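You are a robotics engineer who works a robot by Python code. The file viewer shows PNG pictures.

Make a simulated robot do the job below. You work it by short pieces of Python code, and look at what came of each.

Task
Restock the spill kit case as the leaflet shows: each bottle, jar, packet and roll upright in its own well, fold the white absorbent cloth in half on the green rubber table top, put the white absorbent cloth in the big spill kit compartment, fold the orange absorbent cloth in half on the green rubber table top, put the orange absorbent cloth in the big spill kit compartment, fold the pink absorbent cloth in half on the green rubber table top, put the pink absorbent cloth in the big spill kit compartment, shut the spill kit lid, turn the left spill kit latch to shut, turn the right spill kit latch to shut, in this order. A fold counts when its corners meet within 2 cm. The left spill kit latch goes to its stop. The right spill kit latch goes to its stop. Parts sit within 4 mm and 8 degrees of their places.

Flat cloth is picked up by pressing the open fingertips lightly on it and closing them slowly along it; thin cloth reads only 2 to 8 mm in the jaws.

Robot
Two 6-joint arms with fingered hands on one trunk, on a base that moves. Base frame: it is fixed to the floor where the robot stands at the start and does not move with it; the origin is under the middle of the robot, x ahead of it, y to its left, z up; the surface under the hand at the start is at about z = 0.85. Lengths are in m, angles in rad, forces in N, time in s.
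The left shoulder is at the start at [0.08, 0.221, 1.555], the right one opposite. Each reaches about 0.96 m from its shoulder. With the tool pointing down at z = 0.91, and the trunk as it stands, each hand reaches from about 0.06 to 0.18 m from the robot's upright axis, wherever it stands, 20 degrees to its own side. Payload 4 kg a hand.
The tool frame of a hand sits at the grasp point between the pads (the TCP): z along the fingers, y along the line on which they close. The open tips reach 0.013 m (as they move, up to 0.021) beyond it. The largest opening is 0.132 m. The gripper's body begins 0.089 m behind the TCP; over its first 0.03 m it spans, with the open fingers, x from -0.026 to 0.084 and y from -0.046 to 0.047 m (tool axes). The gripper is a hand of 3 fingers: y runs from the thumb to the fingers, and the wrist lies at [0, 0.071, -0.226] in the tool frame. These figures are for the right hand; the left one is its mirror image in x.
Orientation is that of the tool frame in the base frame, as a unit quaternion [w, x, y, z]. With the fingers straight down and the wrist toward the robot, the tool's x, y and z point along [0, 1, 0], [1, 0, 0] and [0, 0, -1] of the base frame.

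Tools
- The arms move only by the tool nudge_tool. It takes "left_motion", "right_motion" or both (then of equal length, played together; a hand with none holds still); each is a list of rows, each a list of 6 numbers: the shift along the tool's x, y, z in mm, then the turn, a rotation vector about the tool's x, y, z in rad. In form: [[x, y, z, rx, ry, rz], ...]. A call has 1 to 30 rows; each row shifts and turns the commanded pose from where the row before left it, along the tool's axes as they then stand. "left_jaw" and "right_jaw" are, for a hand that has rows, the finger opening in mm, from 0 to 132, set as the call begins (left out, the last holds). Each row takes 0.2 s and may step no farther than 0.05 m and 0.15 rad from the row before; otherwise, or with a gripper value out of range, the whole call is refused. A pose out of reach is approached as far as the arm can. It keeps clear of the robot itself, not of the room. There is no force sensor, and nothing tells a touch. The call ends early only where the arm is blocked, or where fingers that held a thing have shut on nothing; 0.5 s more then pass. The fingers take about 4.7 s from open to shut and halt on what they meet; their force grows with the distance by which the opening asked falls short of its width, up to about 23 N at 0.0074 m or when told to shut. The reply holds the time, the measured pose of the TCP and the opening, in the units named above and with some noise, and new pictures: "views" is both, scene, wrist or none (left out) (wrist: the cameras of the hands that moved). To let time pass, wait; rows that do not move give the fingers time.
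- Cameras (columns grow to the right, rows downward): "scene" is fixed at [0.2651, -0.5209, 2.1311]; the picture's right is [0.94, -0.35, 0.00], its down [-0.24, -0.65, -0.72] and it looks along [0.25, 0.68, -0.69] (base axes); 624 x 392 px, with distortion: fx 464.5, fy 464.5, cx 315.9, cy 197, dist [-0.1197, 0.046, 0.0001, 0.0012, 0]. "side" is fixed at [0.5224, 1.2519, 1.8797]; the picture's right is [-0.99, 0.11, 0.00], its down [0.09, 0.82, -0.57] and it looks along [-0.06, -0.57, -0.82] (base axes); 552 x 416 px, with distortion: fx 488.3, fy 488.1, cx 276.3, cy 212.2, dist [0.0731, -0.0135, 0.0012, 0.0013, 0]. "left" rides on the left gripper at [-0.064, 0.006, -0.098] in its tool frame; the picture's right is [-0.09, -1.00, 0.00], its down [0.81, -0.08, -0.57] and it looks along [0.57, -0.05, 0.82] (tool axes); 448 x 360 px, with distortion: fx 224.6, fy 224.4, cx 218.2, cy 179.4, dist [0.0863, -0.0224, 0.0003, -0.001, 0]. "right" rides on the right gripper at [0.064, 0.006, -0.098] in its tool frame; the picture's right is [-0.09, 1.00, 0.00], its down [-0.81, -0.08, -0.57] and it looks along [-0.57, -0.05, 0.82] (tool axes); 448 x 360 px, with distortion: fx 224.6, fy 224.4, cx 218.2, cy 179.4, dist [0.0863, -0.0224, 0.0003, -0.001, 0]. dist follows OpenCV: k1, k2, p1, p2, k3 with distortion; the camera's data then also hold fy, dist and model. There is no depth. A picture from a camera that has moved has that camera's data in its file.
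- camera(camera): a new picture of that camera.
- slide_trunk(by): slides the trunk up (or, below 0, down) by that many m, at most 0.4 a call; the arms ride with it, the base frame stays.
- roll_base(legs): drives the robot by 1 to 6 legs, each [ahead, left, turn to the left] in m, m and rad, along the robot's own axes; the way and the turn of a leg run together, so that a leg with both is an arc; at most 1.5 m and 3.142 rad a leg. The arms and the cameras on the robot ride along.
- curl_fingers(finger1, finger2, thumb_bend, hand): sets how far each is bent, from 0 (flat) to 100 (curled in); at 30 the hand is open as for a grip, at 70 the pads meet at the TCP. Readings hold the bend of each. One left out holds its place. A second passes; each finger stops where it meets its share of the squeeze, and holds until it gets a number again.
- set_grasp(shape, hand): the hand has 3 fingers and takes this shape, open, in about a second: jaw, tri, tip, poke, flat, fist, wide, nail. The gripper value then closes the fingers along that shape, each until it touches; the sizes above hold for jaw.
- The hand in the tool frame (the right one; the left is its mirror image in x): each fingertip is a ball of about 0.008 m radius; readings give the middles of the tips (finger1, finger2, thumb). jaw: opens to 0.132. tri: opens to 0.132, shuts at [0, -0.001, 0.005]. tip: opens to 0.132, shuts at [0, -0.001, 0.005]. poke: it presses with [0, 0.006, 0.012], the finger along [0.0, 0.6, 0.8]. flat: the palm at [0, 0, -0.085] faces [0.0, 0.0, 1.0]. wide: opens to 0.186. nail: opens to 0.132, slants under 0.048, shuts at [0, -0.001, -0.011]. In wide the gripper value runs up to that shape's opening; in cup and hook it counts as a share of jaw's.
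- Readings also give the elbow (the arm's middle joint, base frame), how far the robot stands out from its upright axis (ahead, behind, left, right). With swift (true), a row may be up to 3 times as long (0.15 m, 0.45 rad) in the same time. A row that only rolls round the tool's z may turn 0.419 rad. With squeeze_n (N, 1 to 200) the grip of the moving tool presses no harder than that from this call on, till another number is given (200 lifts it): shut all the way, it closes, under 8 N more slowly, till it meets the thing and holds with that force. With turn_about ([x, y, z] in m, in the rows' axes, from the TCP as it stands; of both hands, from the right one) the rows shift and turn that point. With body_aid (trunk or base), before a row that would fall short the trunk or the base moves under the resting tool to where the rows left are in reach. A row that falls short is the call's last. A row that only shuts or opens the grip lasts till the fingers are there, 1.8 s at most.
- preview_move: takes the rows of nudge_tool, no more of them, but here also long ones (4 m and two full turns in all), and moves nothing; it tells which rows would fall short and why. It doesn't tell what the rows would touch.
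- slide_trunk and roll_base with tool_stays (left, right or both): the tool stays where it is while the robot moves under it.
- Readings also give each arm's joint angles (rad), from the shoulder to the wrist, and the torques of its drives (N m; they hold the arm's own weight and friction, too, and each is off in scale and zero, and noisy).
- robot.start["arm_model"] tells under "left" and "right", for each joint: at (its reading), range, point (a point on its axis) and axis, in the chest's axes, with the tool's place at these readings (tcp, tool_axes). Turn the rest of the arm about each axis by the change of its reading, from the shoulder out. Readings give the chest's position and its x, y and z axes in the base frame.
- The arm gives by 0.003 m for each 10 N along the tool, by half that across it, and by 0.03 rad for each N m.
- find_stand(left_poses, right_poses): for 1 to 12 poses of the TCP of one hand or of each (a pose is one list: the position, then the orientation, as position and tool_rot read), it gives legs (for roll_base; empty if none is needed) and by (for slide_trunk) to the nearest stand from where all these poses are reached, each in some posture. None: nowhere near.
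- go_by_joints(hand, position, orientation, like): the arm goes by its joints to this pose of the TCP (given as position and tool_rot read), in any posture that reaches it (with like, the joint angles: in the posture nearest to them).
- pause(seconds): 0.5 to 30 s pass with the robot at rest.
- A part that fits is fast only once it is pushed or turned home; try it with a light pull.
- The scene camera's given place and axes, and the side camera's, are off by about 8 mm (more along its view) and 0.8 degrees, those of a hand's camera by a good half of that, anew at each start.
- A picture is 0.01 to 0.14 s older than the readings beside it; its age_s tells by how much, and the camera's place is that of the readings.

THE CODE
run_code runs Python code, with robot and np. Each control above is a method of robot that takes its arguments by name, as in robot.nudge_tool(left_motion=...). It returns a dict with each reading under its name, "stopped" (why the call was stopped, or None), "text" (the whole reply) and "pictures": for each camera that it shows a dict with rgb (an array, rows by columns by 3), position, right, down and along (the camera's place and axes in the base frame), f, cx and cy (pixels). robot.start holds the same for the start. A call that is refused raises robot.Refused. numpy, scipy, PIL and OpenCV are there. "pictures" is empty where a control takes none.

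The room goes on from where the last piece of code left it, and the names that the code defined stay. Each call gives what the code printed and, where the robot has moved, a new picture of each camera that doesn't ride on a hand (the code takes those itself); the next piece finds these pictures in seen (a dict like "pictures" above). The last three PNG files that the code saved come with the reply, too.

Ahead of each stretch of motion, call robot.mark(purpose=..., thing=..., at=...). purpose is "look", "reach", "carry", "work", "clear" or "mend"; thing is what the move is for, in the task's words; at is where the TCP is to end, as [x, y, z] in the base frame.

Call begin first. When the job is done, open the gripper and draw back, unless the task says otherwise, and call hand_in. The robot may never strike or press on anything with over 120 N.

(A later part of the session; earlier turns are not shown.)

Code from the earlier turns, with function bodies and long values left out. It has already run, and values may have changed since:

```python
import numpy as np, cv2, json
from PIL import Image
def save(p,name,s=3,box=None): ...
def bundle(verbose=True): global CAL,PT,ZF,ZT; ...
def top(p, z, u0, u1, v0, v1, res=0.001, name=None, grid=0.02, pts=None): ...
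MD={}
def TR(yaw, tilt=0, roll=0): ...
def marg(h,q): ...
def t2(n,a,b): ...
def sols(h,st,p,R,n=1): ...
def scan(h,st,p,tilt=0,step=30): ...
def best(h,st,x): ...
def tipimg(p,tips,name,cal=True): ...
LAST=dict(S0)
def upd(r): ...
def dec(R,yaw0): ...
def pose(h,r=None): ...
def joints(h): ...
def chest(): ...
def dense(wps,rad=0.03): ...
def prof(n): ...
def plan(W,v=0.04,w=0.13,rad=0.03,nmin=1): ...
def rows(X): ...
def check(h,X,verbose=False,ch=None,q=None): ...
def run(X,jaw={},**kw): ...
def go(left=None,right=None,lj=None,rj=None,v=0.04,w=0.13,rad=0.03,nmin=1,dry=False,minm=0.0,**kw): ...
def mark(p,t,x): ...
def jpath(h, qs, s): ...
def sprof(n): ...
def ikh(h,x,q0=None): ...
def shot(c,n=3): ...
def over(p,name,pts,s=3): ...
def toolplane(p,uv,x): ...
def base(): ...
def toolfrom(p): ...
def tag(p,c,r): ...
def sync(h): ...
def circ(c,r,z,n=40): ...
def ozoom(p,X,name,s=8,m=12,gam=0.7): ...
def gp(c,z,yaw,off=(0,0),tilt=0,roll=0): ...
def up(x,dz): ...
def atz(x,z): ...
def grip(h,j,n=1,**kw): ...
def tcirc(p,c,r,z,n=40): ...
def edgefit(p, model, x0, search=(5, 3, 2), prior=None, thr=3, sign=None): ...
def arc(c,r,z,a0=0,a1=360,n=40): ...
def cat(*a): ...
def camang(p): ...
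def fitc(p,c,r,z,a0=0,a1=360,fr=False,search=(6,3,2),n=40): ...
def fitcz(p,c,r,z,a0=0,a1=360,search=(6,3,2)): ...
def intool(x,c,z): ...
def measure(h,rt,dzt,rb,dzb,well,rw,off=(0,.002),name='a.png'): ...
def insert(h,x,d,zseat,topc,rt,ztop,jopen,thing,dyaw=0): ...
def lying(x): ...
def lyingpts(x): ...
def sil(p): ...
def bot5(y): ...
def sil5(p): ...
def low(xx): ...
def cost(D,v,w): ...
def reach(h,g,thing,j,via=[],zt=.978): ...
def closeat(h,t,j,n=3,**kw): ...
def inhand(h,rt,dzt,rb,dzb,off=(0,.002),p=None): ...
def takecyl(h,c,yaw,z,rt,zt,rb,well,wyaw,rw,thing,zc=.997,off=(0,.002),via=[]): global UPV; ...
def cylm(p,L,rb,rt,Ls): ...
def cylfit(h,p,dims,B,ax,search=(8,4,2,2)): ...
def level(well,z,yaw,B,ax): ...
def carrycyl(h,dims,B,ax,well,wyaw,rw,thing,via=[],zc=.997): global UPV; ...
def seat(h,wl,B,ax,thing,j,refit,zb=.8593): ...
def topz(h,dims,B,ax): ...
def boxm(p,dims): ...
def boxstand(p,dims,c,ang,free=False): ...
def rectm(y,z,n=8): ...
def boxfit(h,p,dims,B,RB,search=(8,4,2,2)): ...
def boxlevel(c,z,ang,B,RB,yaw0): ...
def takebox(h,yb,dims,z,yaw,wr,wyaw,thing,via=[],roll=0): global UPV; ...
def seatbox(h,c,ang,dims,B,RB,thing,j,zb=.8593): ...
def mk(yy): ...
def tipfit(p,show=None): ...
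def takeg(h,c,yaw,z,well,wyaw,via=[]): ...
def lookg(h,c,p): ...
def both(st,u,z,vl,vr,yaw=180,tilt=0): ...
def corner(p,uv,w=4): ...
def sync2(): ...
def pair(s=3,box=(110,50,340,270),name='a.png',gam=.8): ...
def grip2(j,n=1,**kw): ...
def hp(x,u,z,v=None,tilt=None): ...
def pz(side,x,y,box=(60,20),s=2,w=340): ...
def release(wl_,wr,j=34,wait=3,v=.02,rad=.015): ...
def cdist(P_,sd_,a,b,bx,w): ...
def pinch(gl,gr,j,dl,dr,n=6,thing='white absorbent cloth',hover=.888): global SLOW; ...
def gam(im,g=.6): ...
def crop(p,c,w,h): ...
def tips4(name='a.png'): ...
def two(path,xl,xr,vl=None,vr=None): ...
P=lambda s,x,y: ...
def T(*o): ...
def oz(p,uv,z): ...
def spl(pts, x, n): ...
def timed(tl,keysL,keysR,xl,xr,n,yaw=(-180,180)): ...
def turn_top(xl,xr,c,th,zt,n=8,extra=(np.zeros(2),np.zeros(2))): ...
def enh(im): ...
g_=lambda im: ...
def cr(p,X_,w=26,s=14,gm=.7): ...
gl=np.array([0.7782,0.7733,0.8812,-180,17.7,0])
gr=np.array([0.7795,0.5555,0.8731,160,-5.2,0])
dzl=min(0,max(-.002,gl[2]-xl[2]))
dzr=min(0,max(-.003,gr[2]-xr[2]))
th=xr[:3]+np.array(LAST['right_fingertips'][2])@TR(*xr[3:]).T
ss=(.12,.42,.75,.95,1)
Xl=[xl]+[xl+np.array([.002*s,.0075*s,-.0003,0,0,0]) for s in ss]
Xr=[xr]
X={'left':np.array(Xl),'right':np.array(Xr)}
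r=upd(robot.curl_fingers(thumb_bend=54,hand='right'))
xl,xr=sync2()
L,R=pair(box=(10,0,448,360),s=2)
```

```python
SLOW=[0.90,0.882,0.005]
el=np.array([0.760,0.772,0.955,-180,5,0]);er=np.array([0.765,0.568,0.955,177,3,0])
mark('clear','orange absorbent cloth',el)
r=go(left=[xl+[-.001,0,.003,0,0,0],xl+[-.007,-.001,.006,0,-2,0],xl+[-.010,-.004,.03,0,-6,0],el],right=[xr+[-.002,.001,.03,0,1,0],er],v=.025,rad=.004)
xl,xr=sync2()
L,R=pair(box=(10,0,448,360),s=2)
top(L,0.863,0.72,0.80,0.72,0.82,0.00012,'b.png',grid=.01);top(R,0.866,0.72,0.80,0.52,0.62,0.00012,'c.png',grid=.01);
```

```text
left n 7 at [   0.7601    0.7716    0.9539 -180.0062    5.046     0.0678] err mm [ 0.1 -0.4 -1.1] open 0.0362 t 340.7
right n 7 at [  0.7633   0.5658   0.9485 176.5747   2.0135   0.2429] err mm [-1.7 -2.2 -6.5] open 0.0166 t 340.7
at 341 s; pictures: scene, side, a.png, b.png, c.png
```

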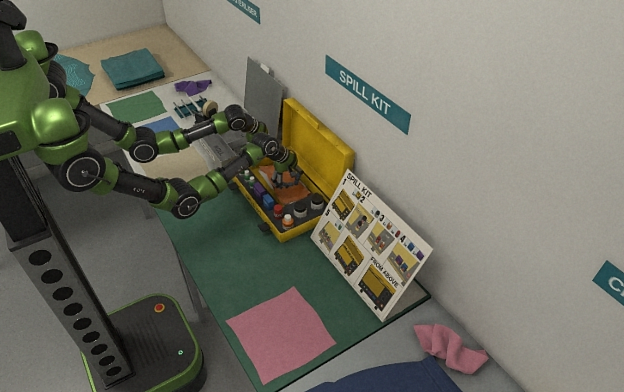

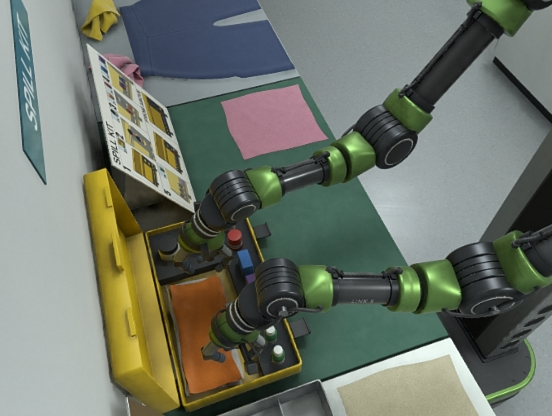

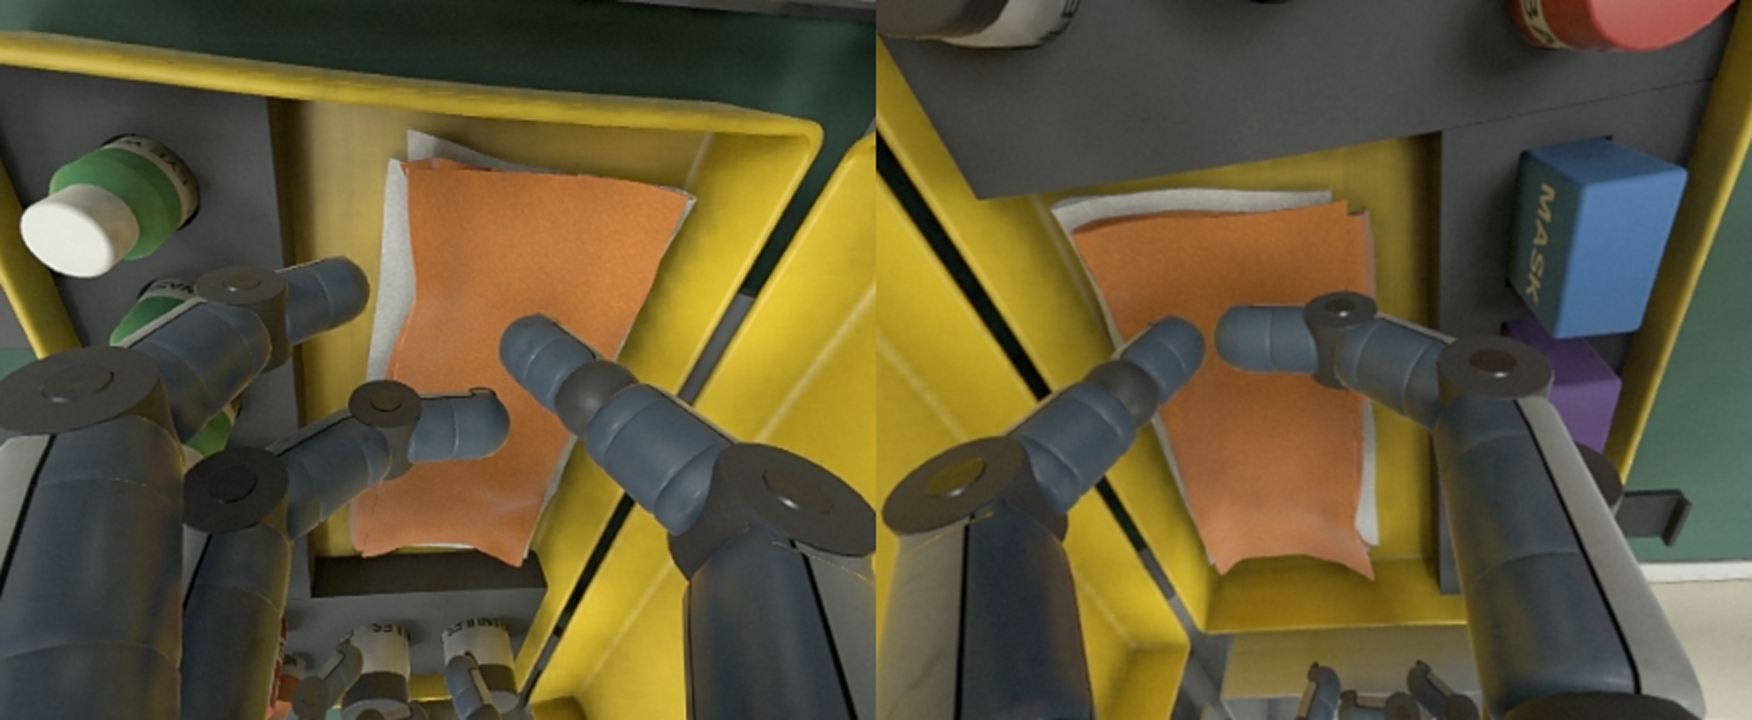

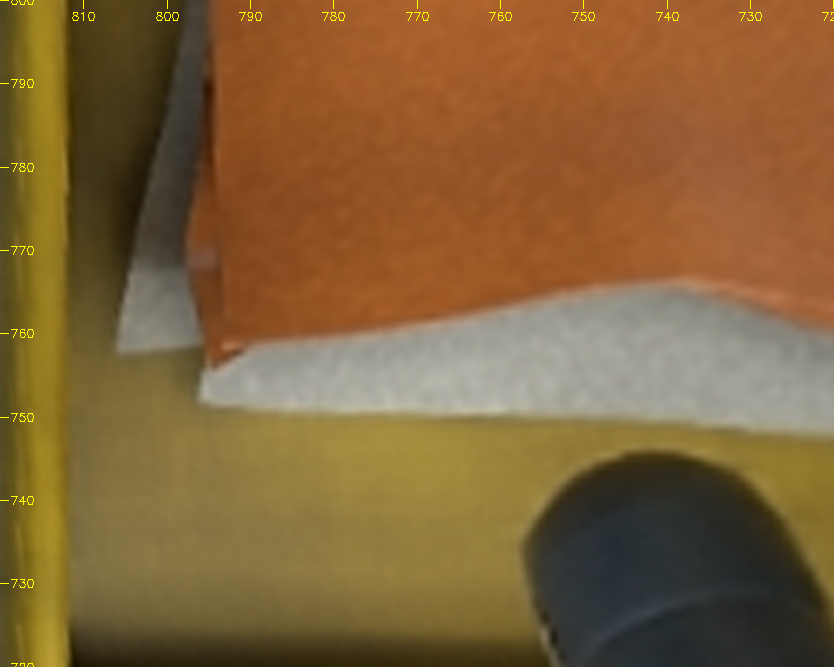

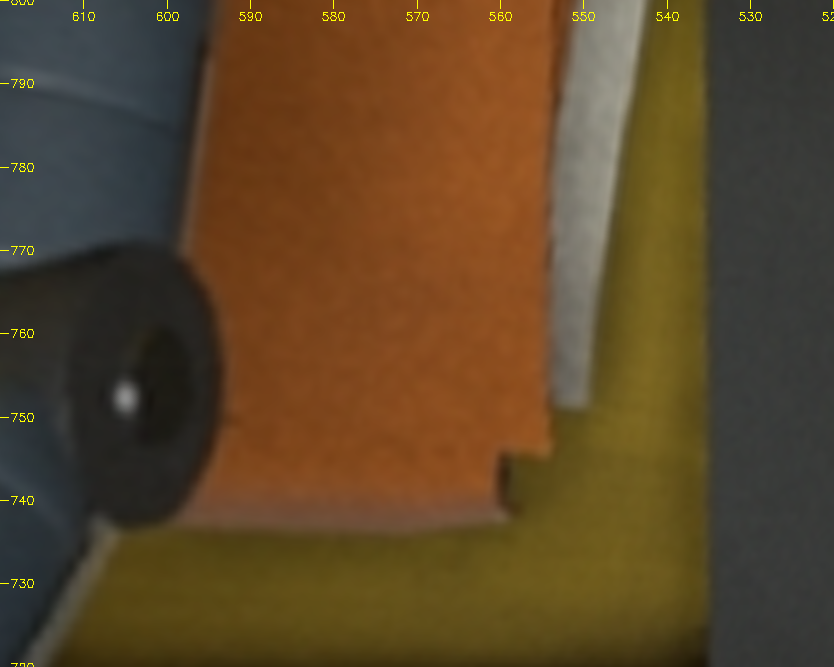

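```python
L=shot('left',6);R=shot('right',6)
print('o L top',T((L,P('L',407,167)),(R,P('R',1375,580))),'o L bot',oz(L,P('L',401,162),.8625))
print('o R top',T((R,P('R',1347,201)),(L,P('L',364,558))),'o R bot',oz(R,P('R',1368,211),.860),T((R,P('R',1368,211)),(L,P('L',352,535))))
print('w R top',oz(R,P('R',1331,191),.861),'w L',oz(L,P('L',388,159),.860),oz(L,P('L',408,130),.859))
a=[cr(R,[0.742,0.558,0.868]),cr(L,[0.742,0.558,0.868]),cr(L,[0.757,0.795,0.868]),cr(R,[0.757,0.795,0.868])];print([q[1] for q in a])
Image.fromarray(np.vstack([np.hstack([a[0][0],a[1][0]]),np.hstack([a[2][0],a[3][0]])])).save('a.png')
```

```text
o L top (array([0.7549, 0.7986, 0.885 ]), [1.6, 1.6]) o L bot [0.756  0.7952 0.8625]
o R top (array([0.7468, 0.5522, 0.8734]), [1.5, 1.5]) o R bot [0.7372 0.5613 0.86  ] (array([0.7386, 0.5606, 0.8623]), [1.3, 1.3])
w R top [0.7513 0.551  0.861 ] w L [0.7513 0.7953 0.86  ] [0.7581 0.8053 0.859 ]
[(214, 79), (161, 246), (186, 57), (219, 250)]
at 341 s; pictures: a.png
```

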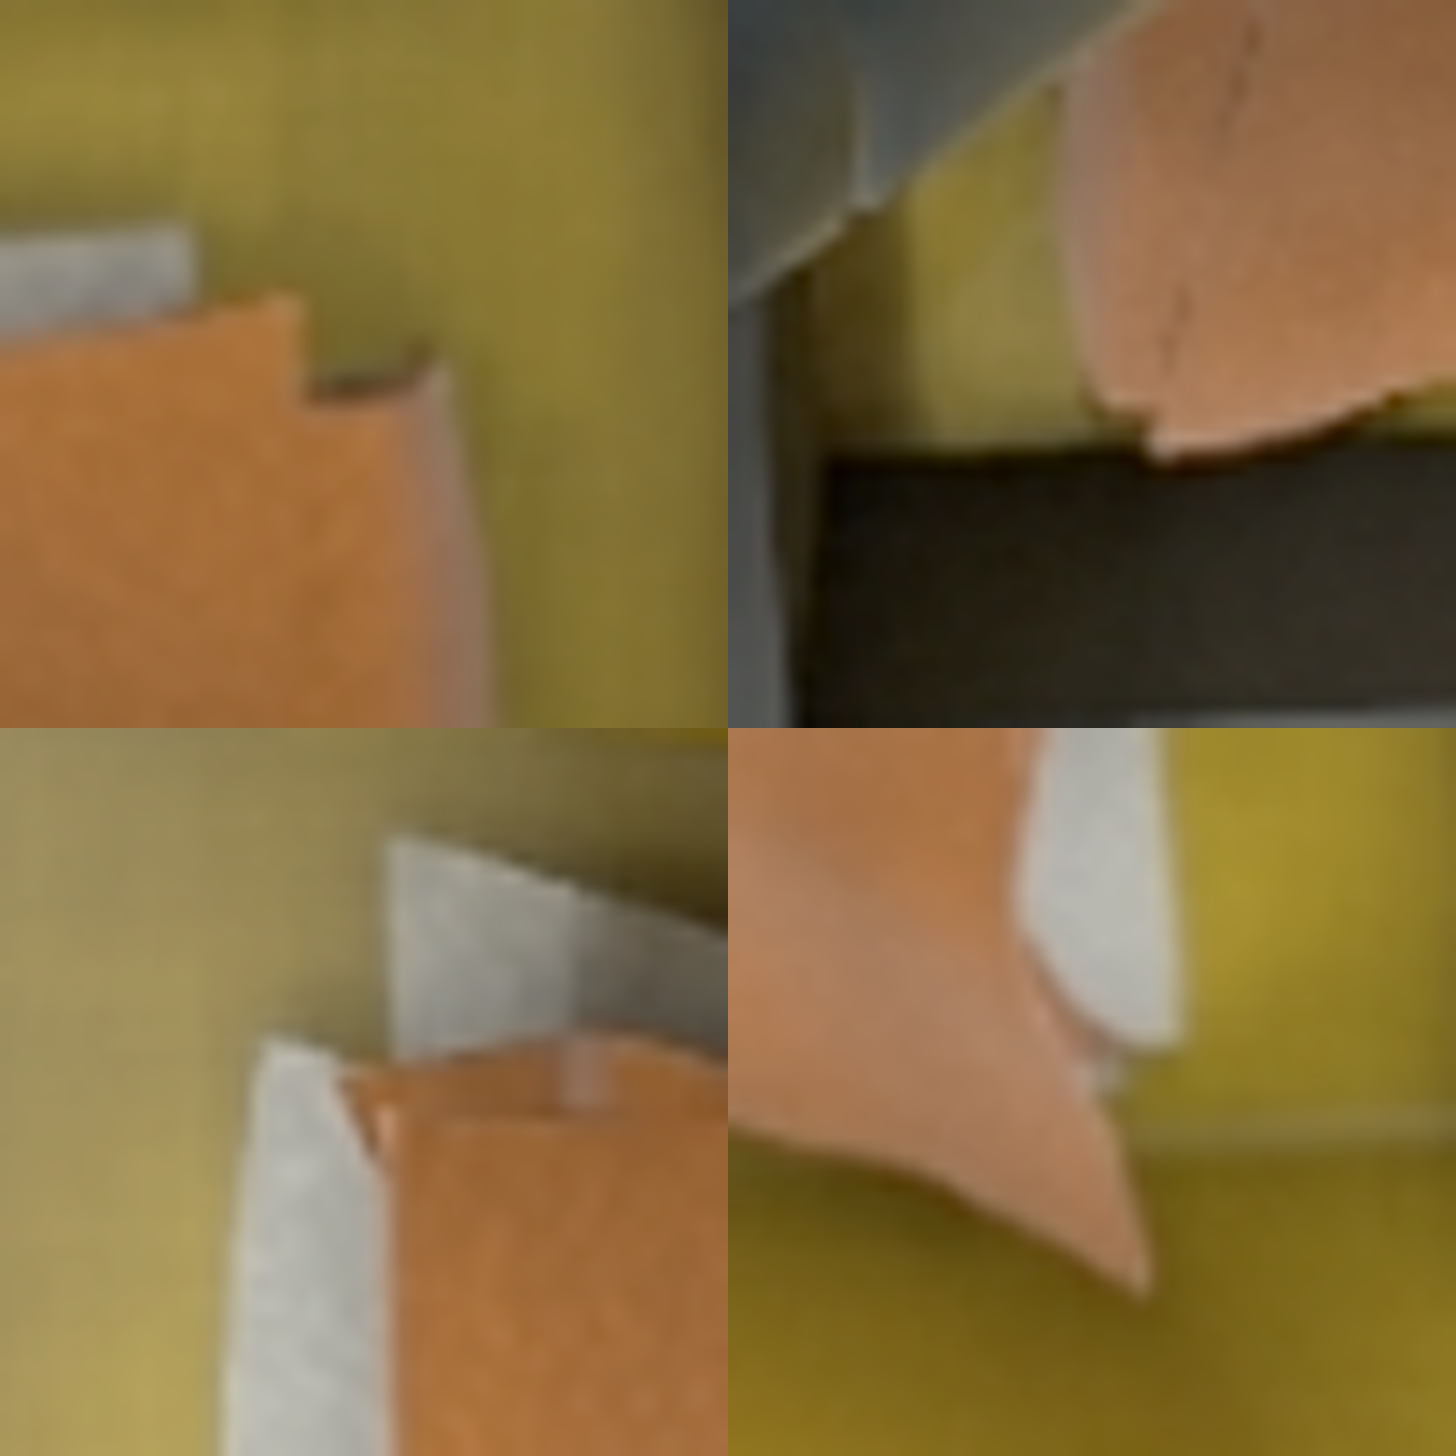

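```python
xl,xr=sync2()
g=np.array([0.7915,0.7735,0.8808,-180,10,0])
SLOW=[0.90,0.884,0.006]
mark('mend','orange absorbent cloth',g)
r=go(left=[atz(g,0.915),g],v=.02,rad=.012)
xl=sync('left');print(xl);L1_=shot('left',2)
r=go(left=[atz(g,0.915),np.array([0.762,0.772,0.96,-180,4,0])],v=.025,rad=.012)
xl=sync('left')
L,R=pair(box=(10,0,448,360),s=2)
a=[cr(L1_,[0.757,0.795,0.868]),cr(L,[0.742,0.558,0.868]),cr(L,[0.757,0.795,0.868]),cr(R,[0.757,0.795,0.868])];print([q[1] for q in a])
Image.fromarray(np.vstack([np.hstack([a[0][0],a[1][0]]),np.hstack([a[2][0],a[3][0]])])).save('b.png')
```

```text
left n 7 at [   0.7914    0.7723    0.8825 -180.0172    9.6807    0.3332] err mm [-0.1 -1.2  1.7] open 0.0358 t 342.3
[   0.7916    0.7727    0.8823 -180.0372    9.6986    0.1831]
left n 6 at [   0.7608    0.7717    0.9586 -180.0093    4.4024   -0.0034] err mm [-1.2 -0.3 -1.4] open 0.0362 t 344.0
[(124, 92), (161, 243), (186, 55), (219, 250)]
at 344 s; pictures: scene, side, a.png, b.png
```

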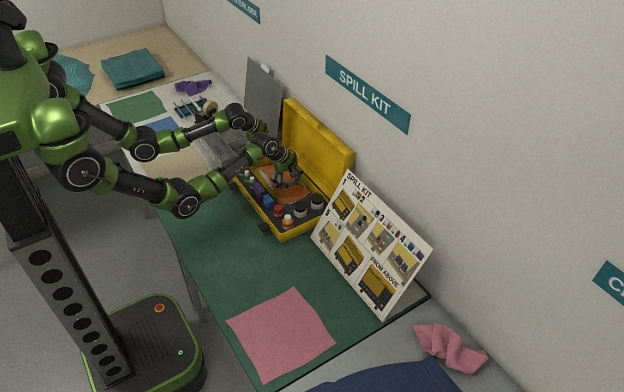

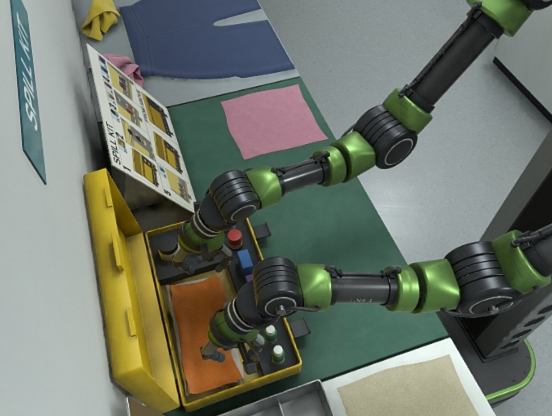

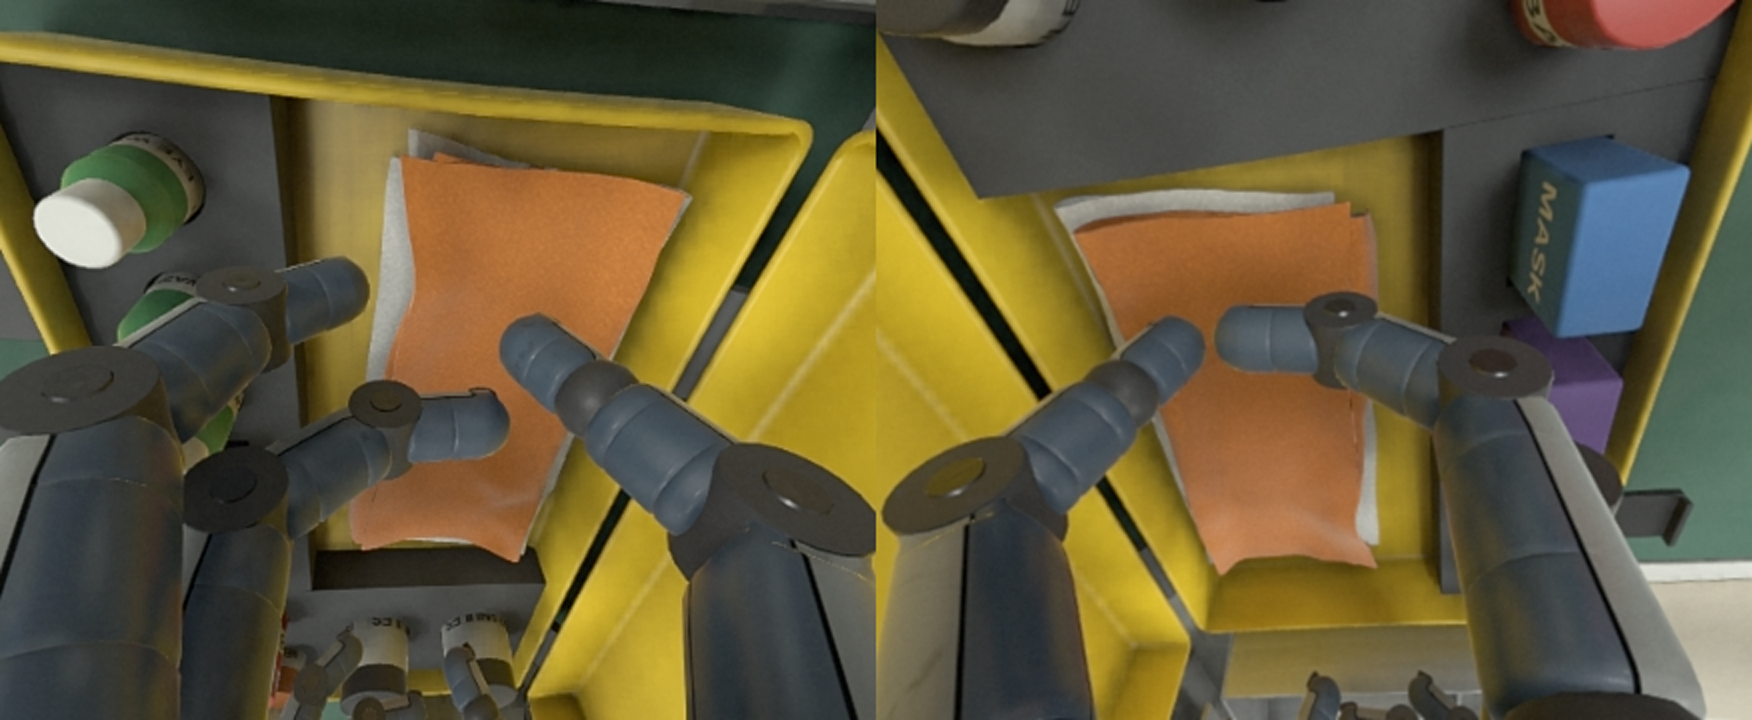

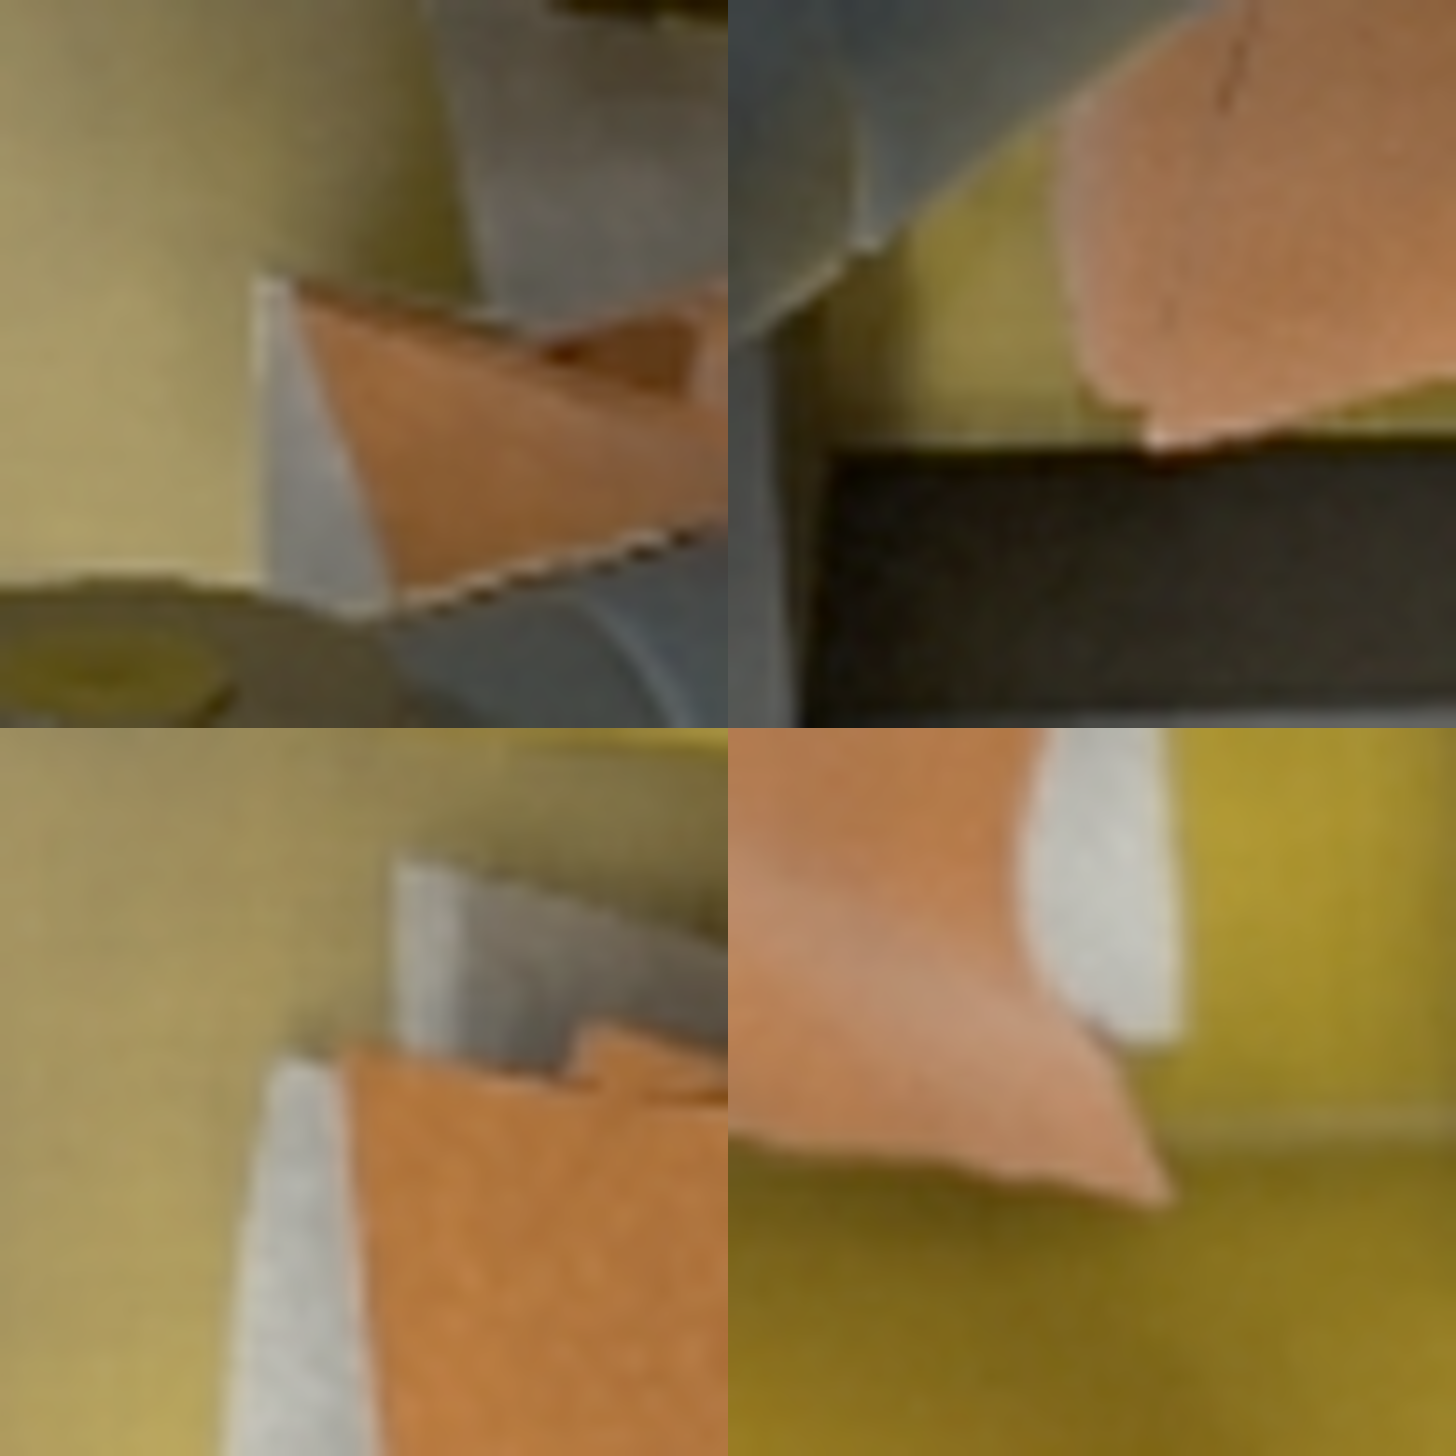

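```python
S=shot('scene',3);D=shot('side',3)
save(S['rgb'],'a.png',2);save(D['rgb'],'b.png',2)
top(S,ZT,0.28,0.66,-0.10,0.30,0.0006,'c.png')
print(sync2(),base(),chest()[0],joints('left'),joints('right'))
```

```text
(array([   0.761 ,    0.7721,    0.9586, -179.9472,    4.3984,   -0.0736]), array([  0.7625,   0.5667,   0.9487, 176.7034,   1.9306,   0.0545])) [0.0285 0.6771 0.2343] [0.0312 0.678  1.4342] [-0.223  0.574  1.225 -0.18  -1.04  -2.889] [-0.195  0.6    1.161 -0.201 -1.052 -2.852]
at 344 s; pictures: a.png, b.png, c.png
```

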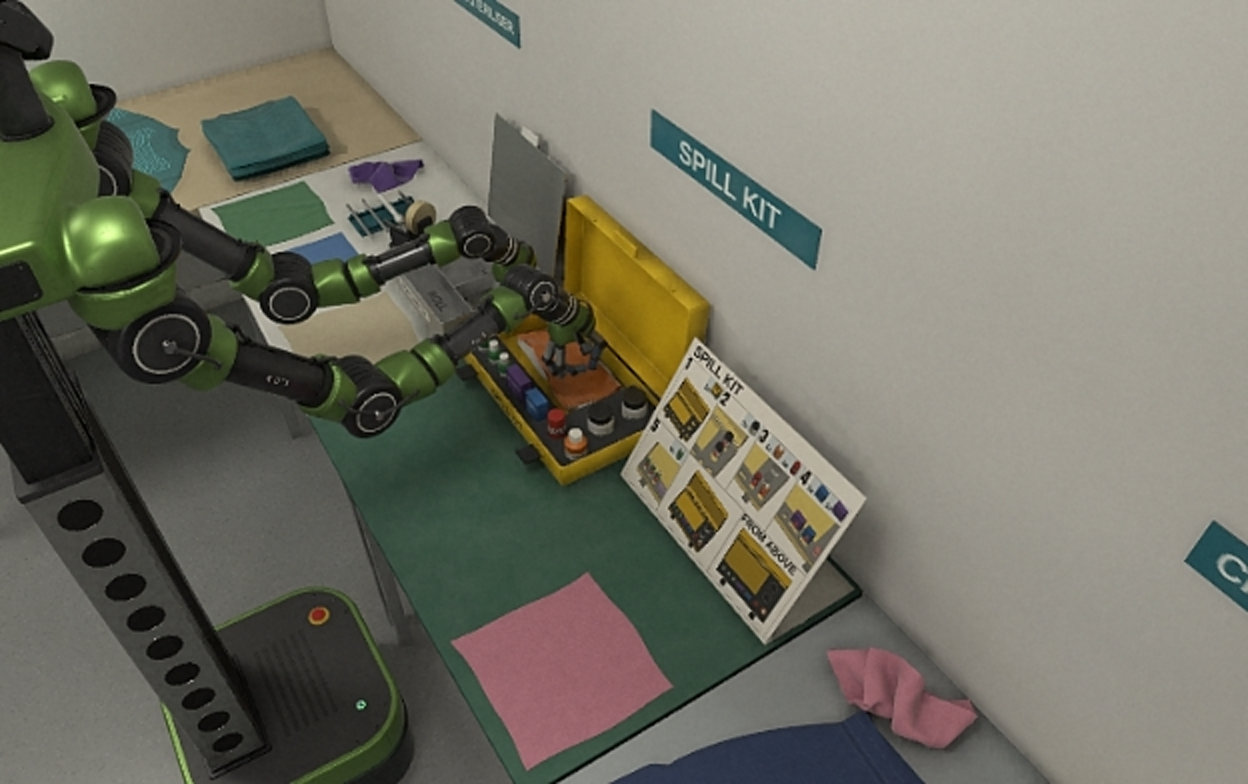

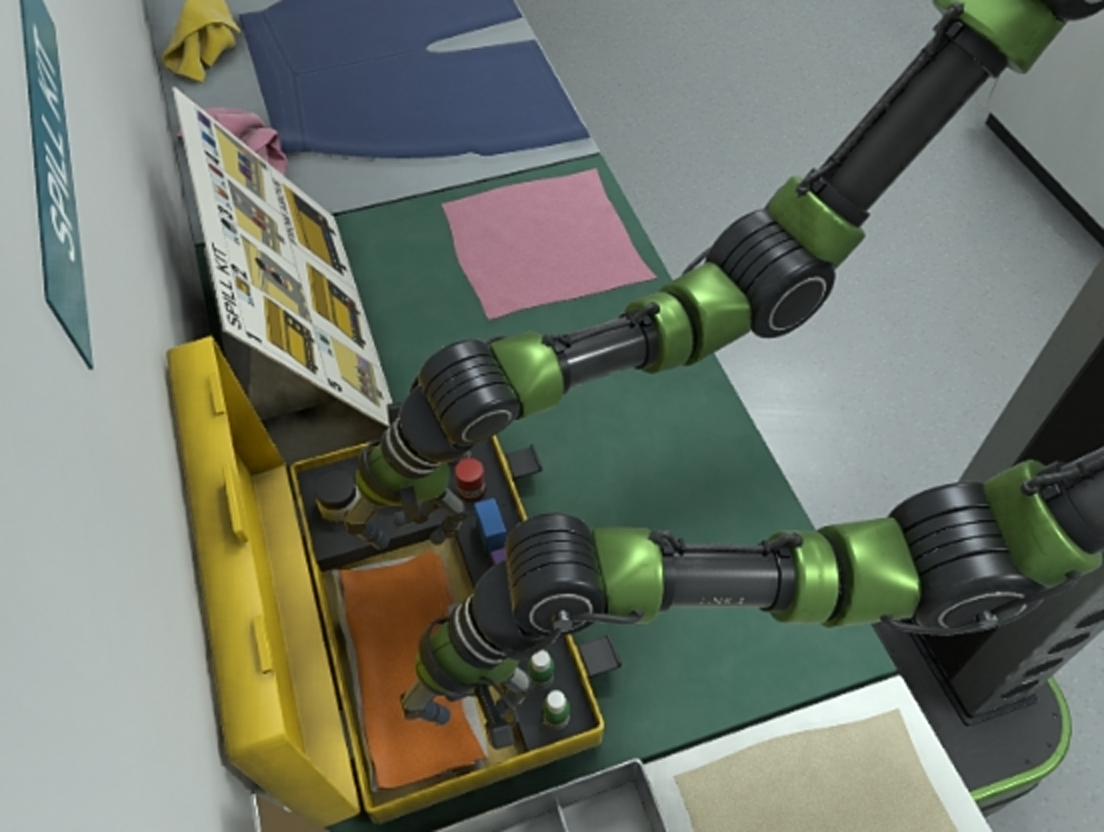

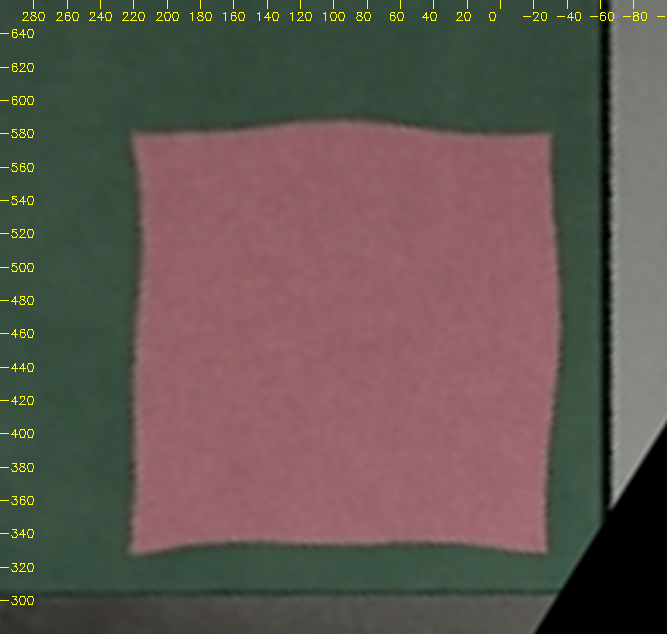

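```python
L,R=pair(box=(10,0,448,360),s=2)
xl,xr=sync2()
SLOW=None
hl=np.array([.4445,.192+.586,.925,-180,-1,0]);hr=np.array([.4445,-.008+.586,.925,180,-1,0])
wl_=[atz(xl,.99),hp(hl,.60,.99),hl];wr=[atz(xr,.985),hp(hr,.60,.99),hr]
X=go(left=wl_,right=wr,dry=True,v=.045,rad=.04)
print(np.round(X['left'],3));print(np.round(X['right'],3))
```

```text
check left 10 ((0.088, 3, 5), 0.0001, 0.16, array([-0.4129, -0.1952,  2.1498, -0.2611, -1.3228, -2.7482]))
check right 10 ((0.105, 4, 5), 0.0, 0.18, array([-0.4269, -0.191 ,  2.1473, -0.2748, -1.3301, -2.7349]))
[[   0.761    0.772    0.959 -179.947    4.398   -0.074]
 [   0.761    0.772    0.976 -179.947    4.395   -0.074]
 [   0.732    0.773    0.99  -179.957    3.435   -0.06 ]
 [   0.689    0.775    0.99  -179.971    2.      -0.041]
 [   0.647    0.776    0.99  -179.985    0.565   -0.021]
 [   0.604    0.778    0.987 -179.996   -0.606   -0.005]
 [   0.563    0.778    0.975 -180.      -1.       0.   ]
 [   0.524    0.778    0.958 -180.      -1.       0.   ]
 [   0.484    0.778    0.942 -180.      -1.       0.   ]
 [   0.456    0.778    0.93  -180.      -1.       0.   ]
 [   0.444    0.778    0.925 -180.      -1.       0.   ]]
[[  0.763   0.567   0.949 176.703   1.931   0.055]
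 [  0.763   0.567   0.966 176.703   1.931   0.055]
 [  0.737   0.568   0.985 177.215   1.475   0.046]
 [  0.694   0.571   0.987 178.096   0.693   0.032]
 [  0.65    0.574   0.988 178.977  -0.091   0.017]
 [  0.607   0.577   0.987 179.727  -0.757   0.005]
 [  0.565   0.578   0.975 179.999  -0.999   0.   ]
 [  0.525   0.578   0.959 180.     -1.      0.   ]
 [  0.485   0.578   0.942 180.     -1.      0.   ]
 [  0.457   0.578   0.93  180.     -1.      0.   ]
 [  0.444   0.578   0.925 180.     -1.      0.   ]]
at 344 s; pictures: a.png
```

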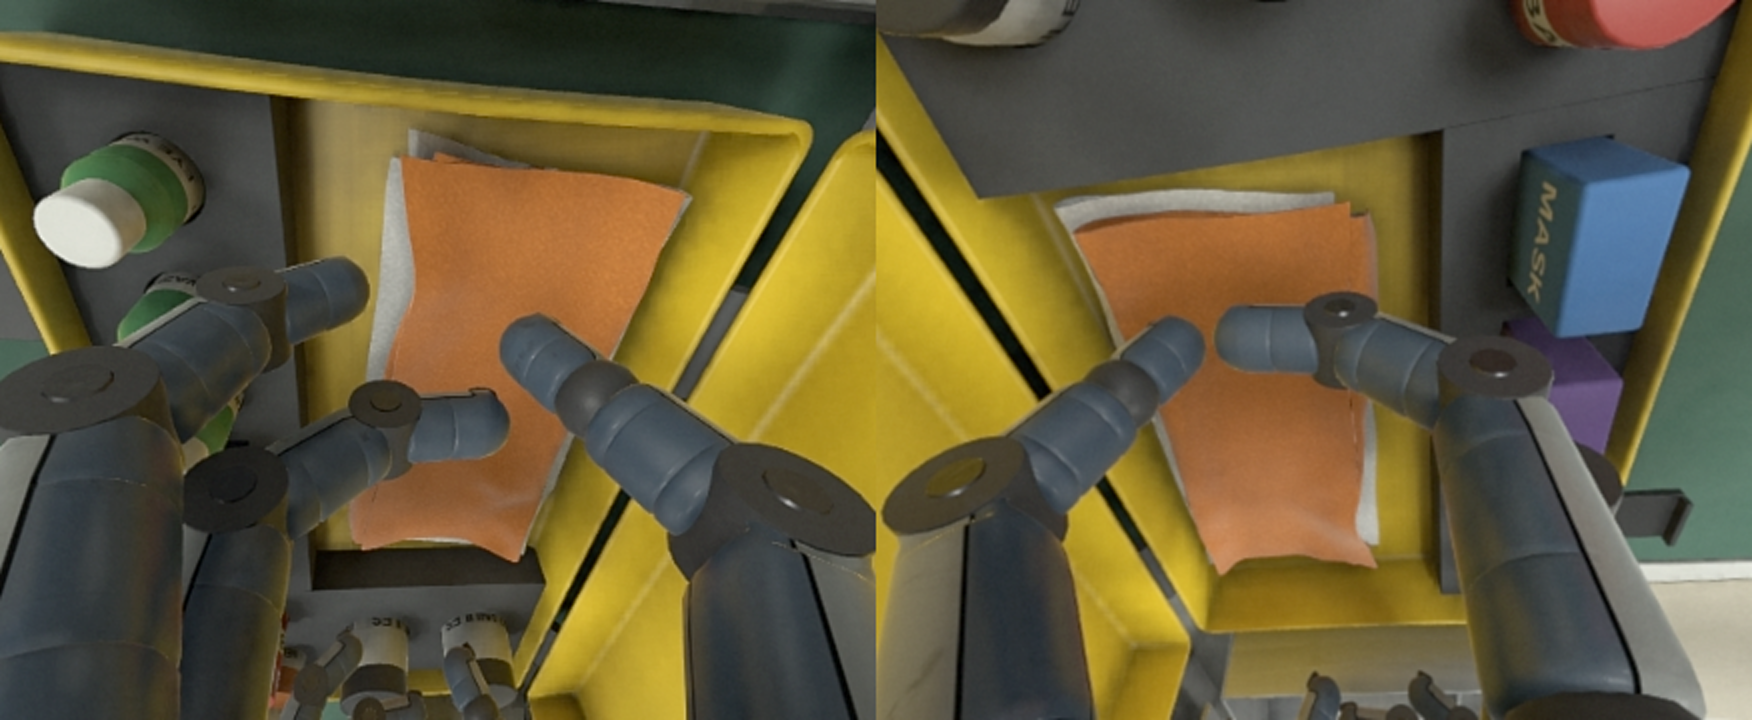

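```python
mark('clear','orange absorbent cloth',hl)
run(X,{'left':36,'right':36})
mark('reach','pink absorbent cloth',[.4445,.192,.925])
r=upd(robot.roll_base(legs=[[0.0,-0.585,0.0]]))
print(r['stopped'],base(),sync2())
L,R=pair(box=(10,0,448,360),s=2)
S=shot('scene',3);top(S,ZT,0.28,0.66,-0.10,0.30,0.0006,'c.png')
```

```text
left n 10 at [   0.4447    0.7783    0.926  -179.9363   -1.1271   -0.1251] err mm [0.2 0.3 1. ] open 0.0342 t 346.6
right n 10 at [  0.4464   0.5779   0.9245 179.9909  -0.7341   0.0006] err mm [ 1.9 -0.1 -0.5] open 0.0362 t 346.6
None [0.0295 0.0815 0.0051] (array([   0.4463,    0.1903,    0.9258, -179.678 ,   -1.215 ,   -0.1293]), array([  0.447 ,  -0.0107,   0.9243, 180.2488,  -0.8947,  -0.1168]))
at 350 s; pictures: scene, side, a.png, c.png
```

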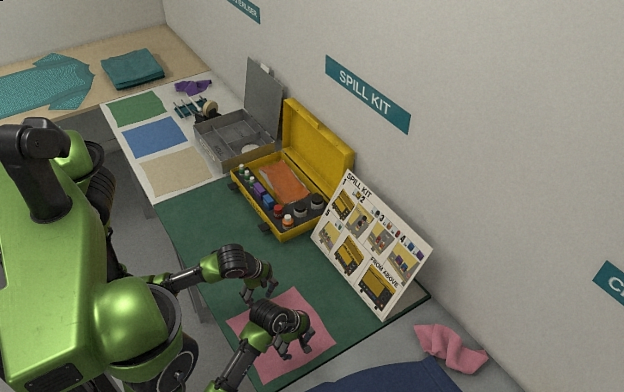

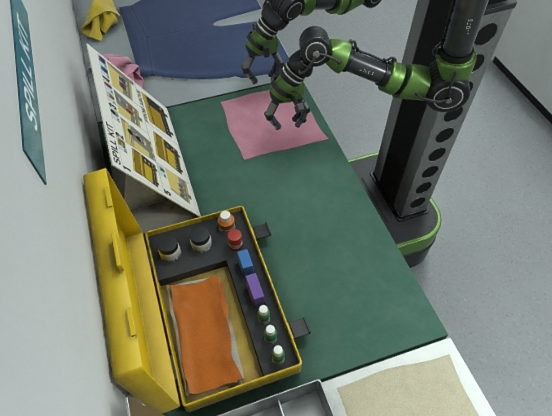

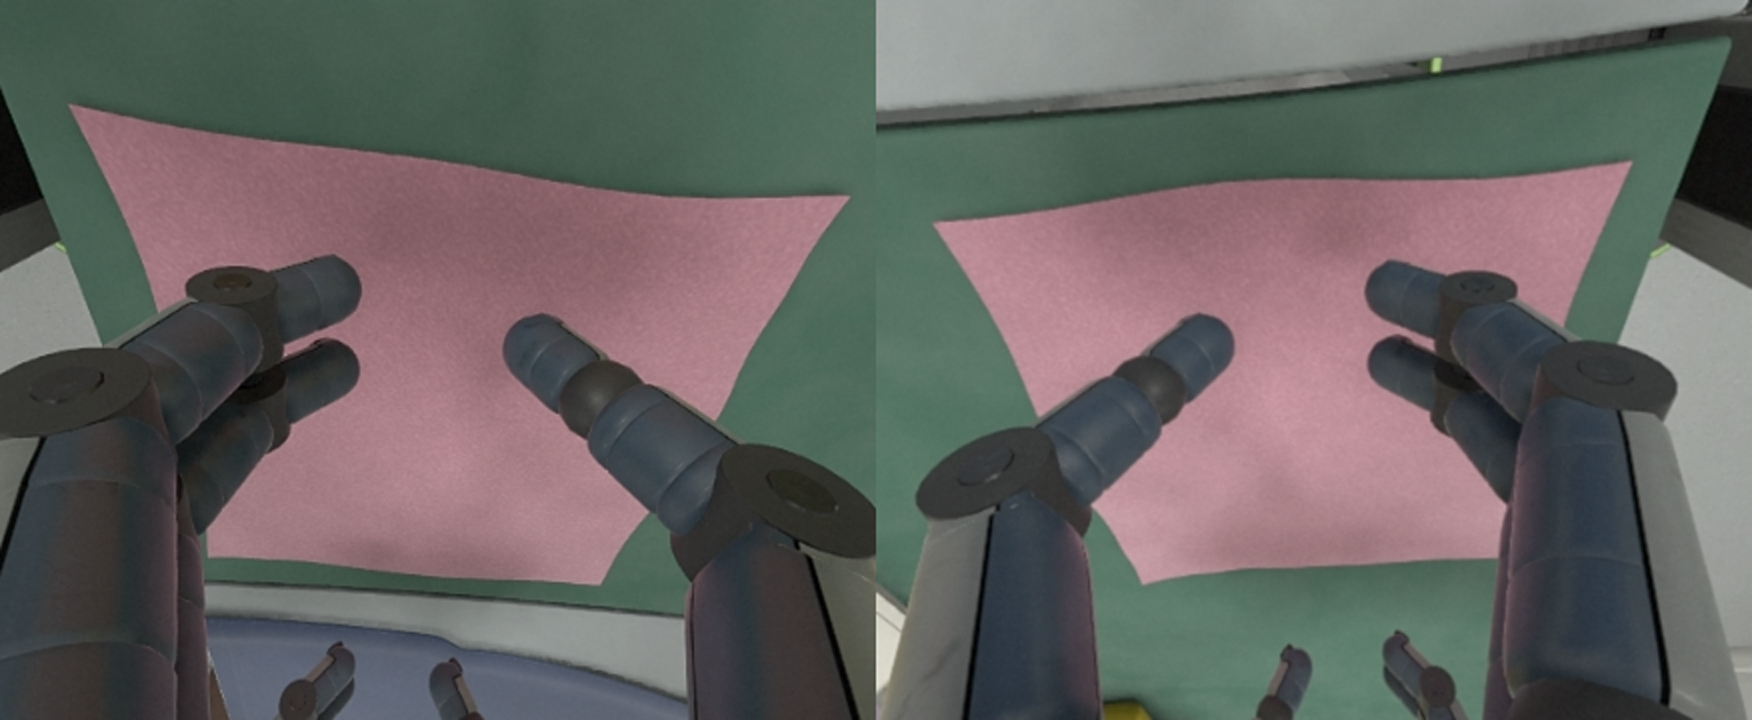

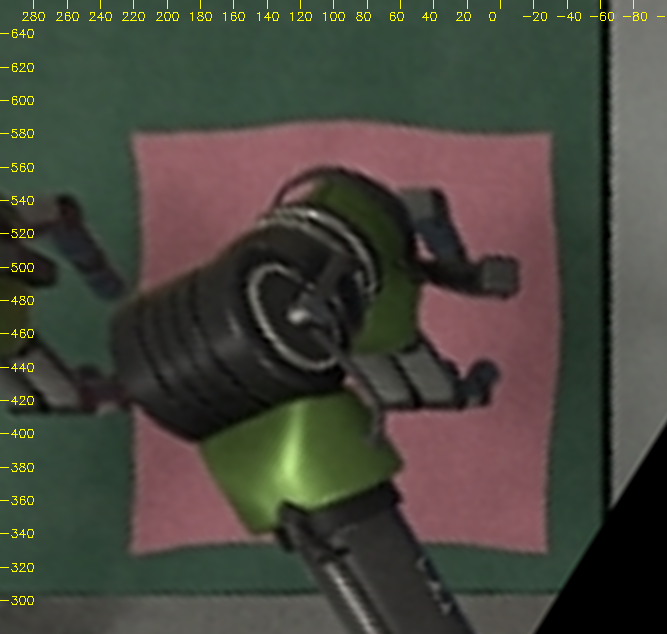

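```python
for nm,p,uv in(('NL',L,P('L',68,104)),('FL',L,P('L',850,196)),('FR',R,P('R',934,223)),('NR',R,P('R',1633,161)),('FR from L',L,P('L',601,584)),('FL from R',R,P('R',1143,584)),('NR from L',L,P('L',208,556))):
    print(nm,oz(p,uv,ZT))
print('FL',T((L,P('L',850,196)),(R,P('R',1143,584))))
print('FR',T((R,P('R',934,223)),(L,P('L',601,584))))
print('NR',T((R,P('R',1633,161)),(L,P('L',208,556))))
for x,y in((300,145),(400,157),(460,165)):print(oz(L,P('L',x,y),ZT))
for x,y in((1250,181),(1330,179),(1400,179)):print(oz(R,P('R',x,y),ZT))
print(LAST['left_fingertips'],LAST['right_fingertips'])
```

```text
NL [0.328  0.221  0.8517]
FL [0.5835 0.2189 0.8517]
FR [ 0.5803 -0.0298  0.8517]
NR [ 0.327  -0.0291  0.8517]
FR from L [ 0.5816 -0.0272  0.8517]
FL from R [0.5807 0.2242 0.8517]
NR from L [ 0.3296 -0.029   0.8517]
FL (array([0.5793, 0.2197, 0.855 ]), [1.0, 1.0])
FR (array([ 0.5822, -0.0293,  0.8502]), [0.5, 0.5])
NR (array([ 0.3286, -0.0294,  0.8521]), [1.1, 1.1])
[0.3988 0.2184 0.8517]
[0.4321 0.2185 0.8517]
[0.4526 0.218  0.8517]
[ 0.4626 -0.0364  0.8517]
[ 0.4335 -0.0346  0.8517]
[ 0.408  -0.0321  0.8517]
[[-0.0119, 0.0259, 0.0058], [0.0122, 0.0262, 0.0046], [-0.0001, -0.0283, 0.0052]] [[0.0125, 0.0262, 0.0049], [-0.012, 0.0262, 0.0054], [0.0, -0.0273, 0.0042]]
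at 350 s; pictures: none, as the robot has not moved
```

```python
gl=np.array([.4445,.193,.8635,-180,-1,0]);gr=np.array([.4445,-.009,.8635,180,-1,0])
L,R=pinch(gl,gr,35,0,0,n=6,thing='pink absorbent cloth')
```

```text
left n 7 at [   0.4441    0.1911    0.865  -180.2607   -0.7512    0.1633] err mm [-0.4 -1.9  1.5] open 0.0355 t 352.2
right n 7 at [  0.446   -0.0107   0.8653 180.062   -0.6619   0.0896] err mm [ 1.5 -1.7  1.8] open 0.0352 t 352.2
[   0.4441    0.1917    0.8649 -180.1558   -0.7233    0.0489] [  0.4447  -0.0101   0.8655 180.2067  -0.6864  -0.1099]
left open 0.0074 [[-0.0111, 0.0074, 0.0028], [0.012, -0.0016, 0.0041], [-0.0003, -0.0072, 0.0006]] [71.0, 73.0, 67.0]
right open 0.0038 [[0.0124, -0.0012, -0.0007], [-0.012, -0.0029, 0.0035], [-0.0009, -0.0073, 0.0005]] [75.0, 74.0, 67.0]
None 356.2 (array([   0.4443,    0.1915,    0.8641, -180.2106,   -0.8968,    0.0998]), array([  0.4444,  -0.0101,   0.8648, 180.2748,  -0.7903,  -0.2276]))
at 356 s; pictures: scene, side, c.png, a.png
```

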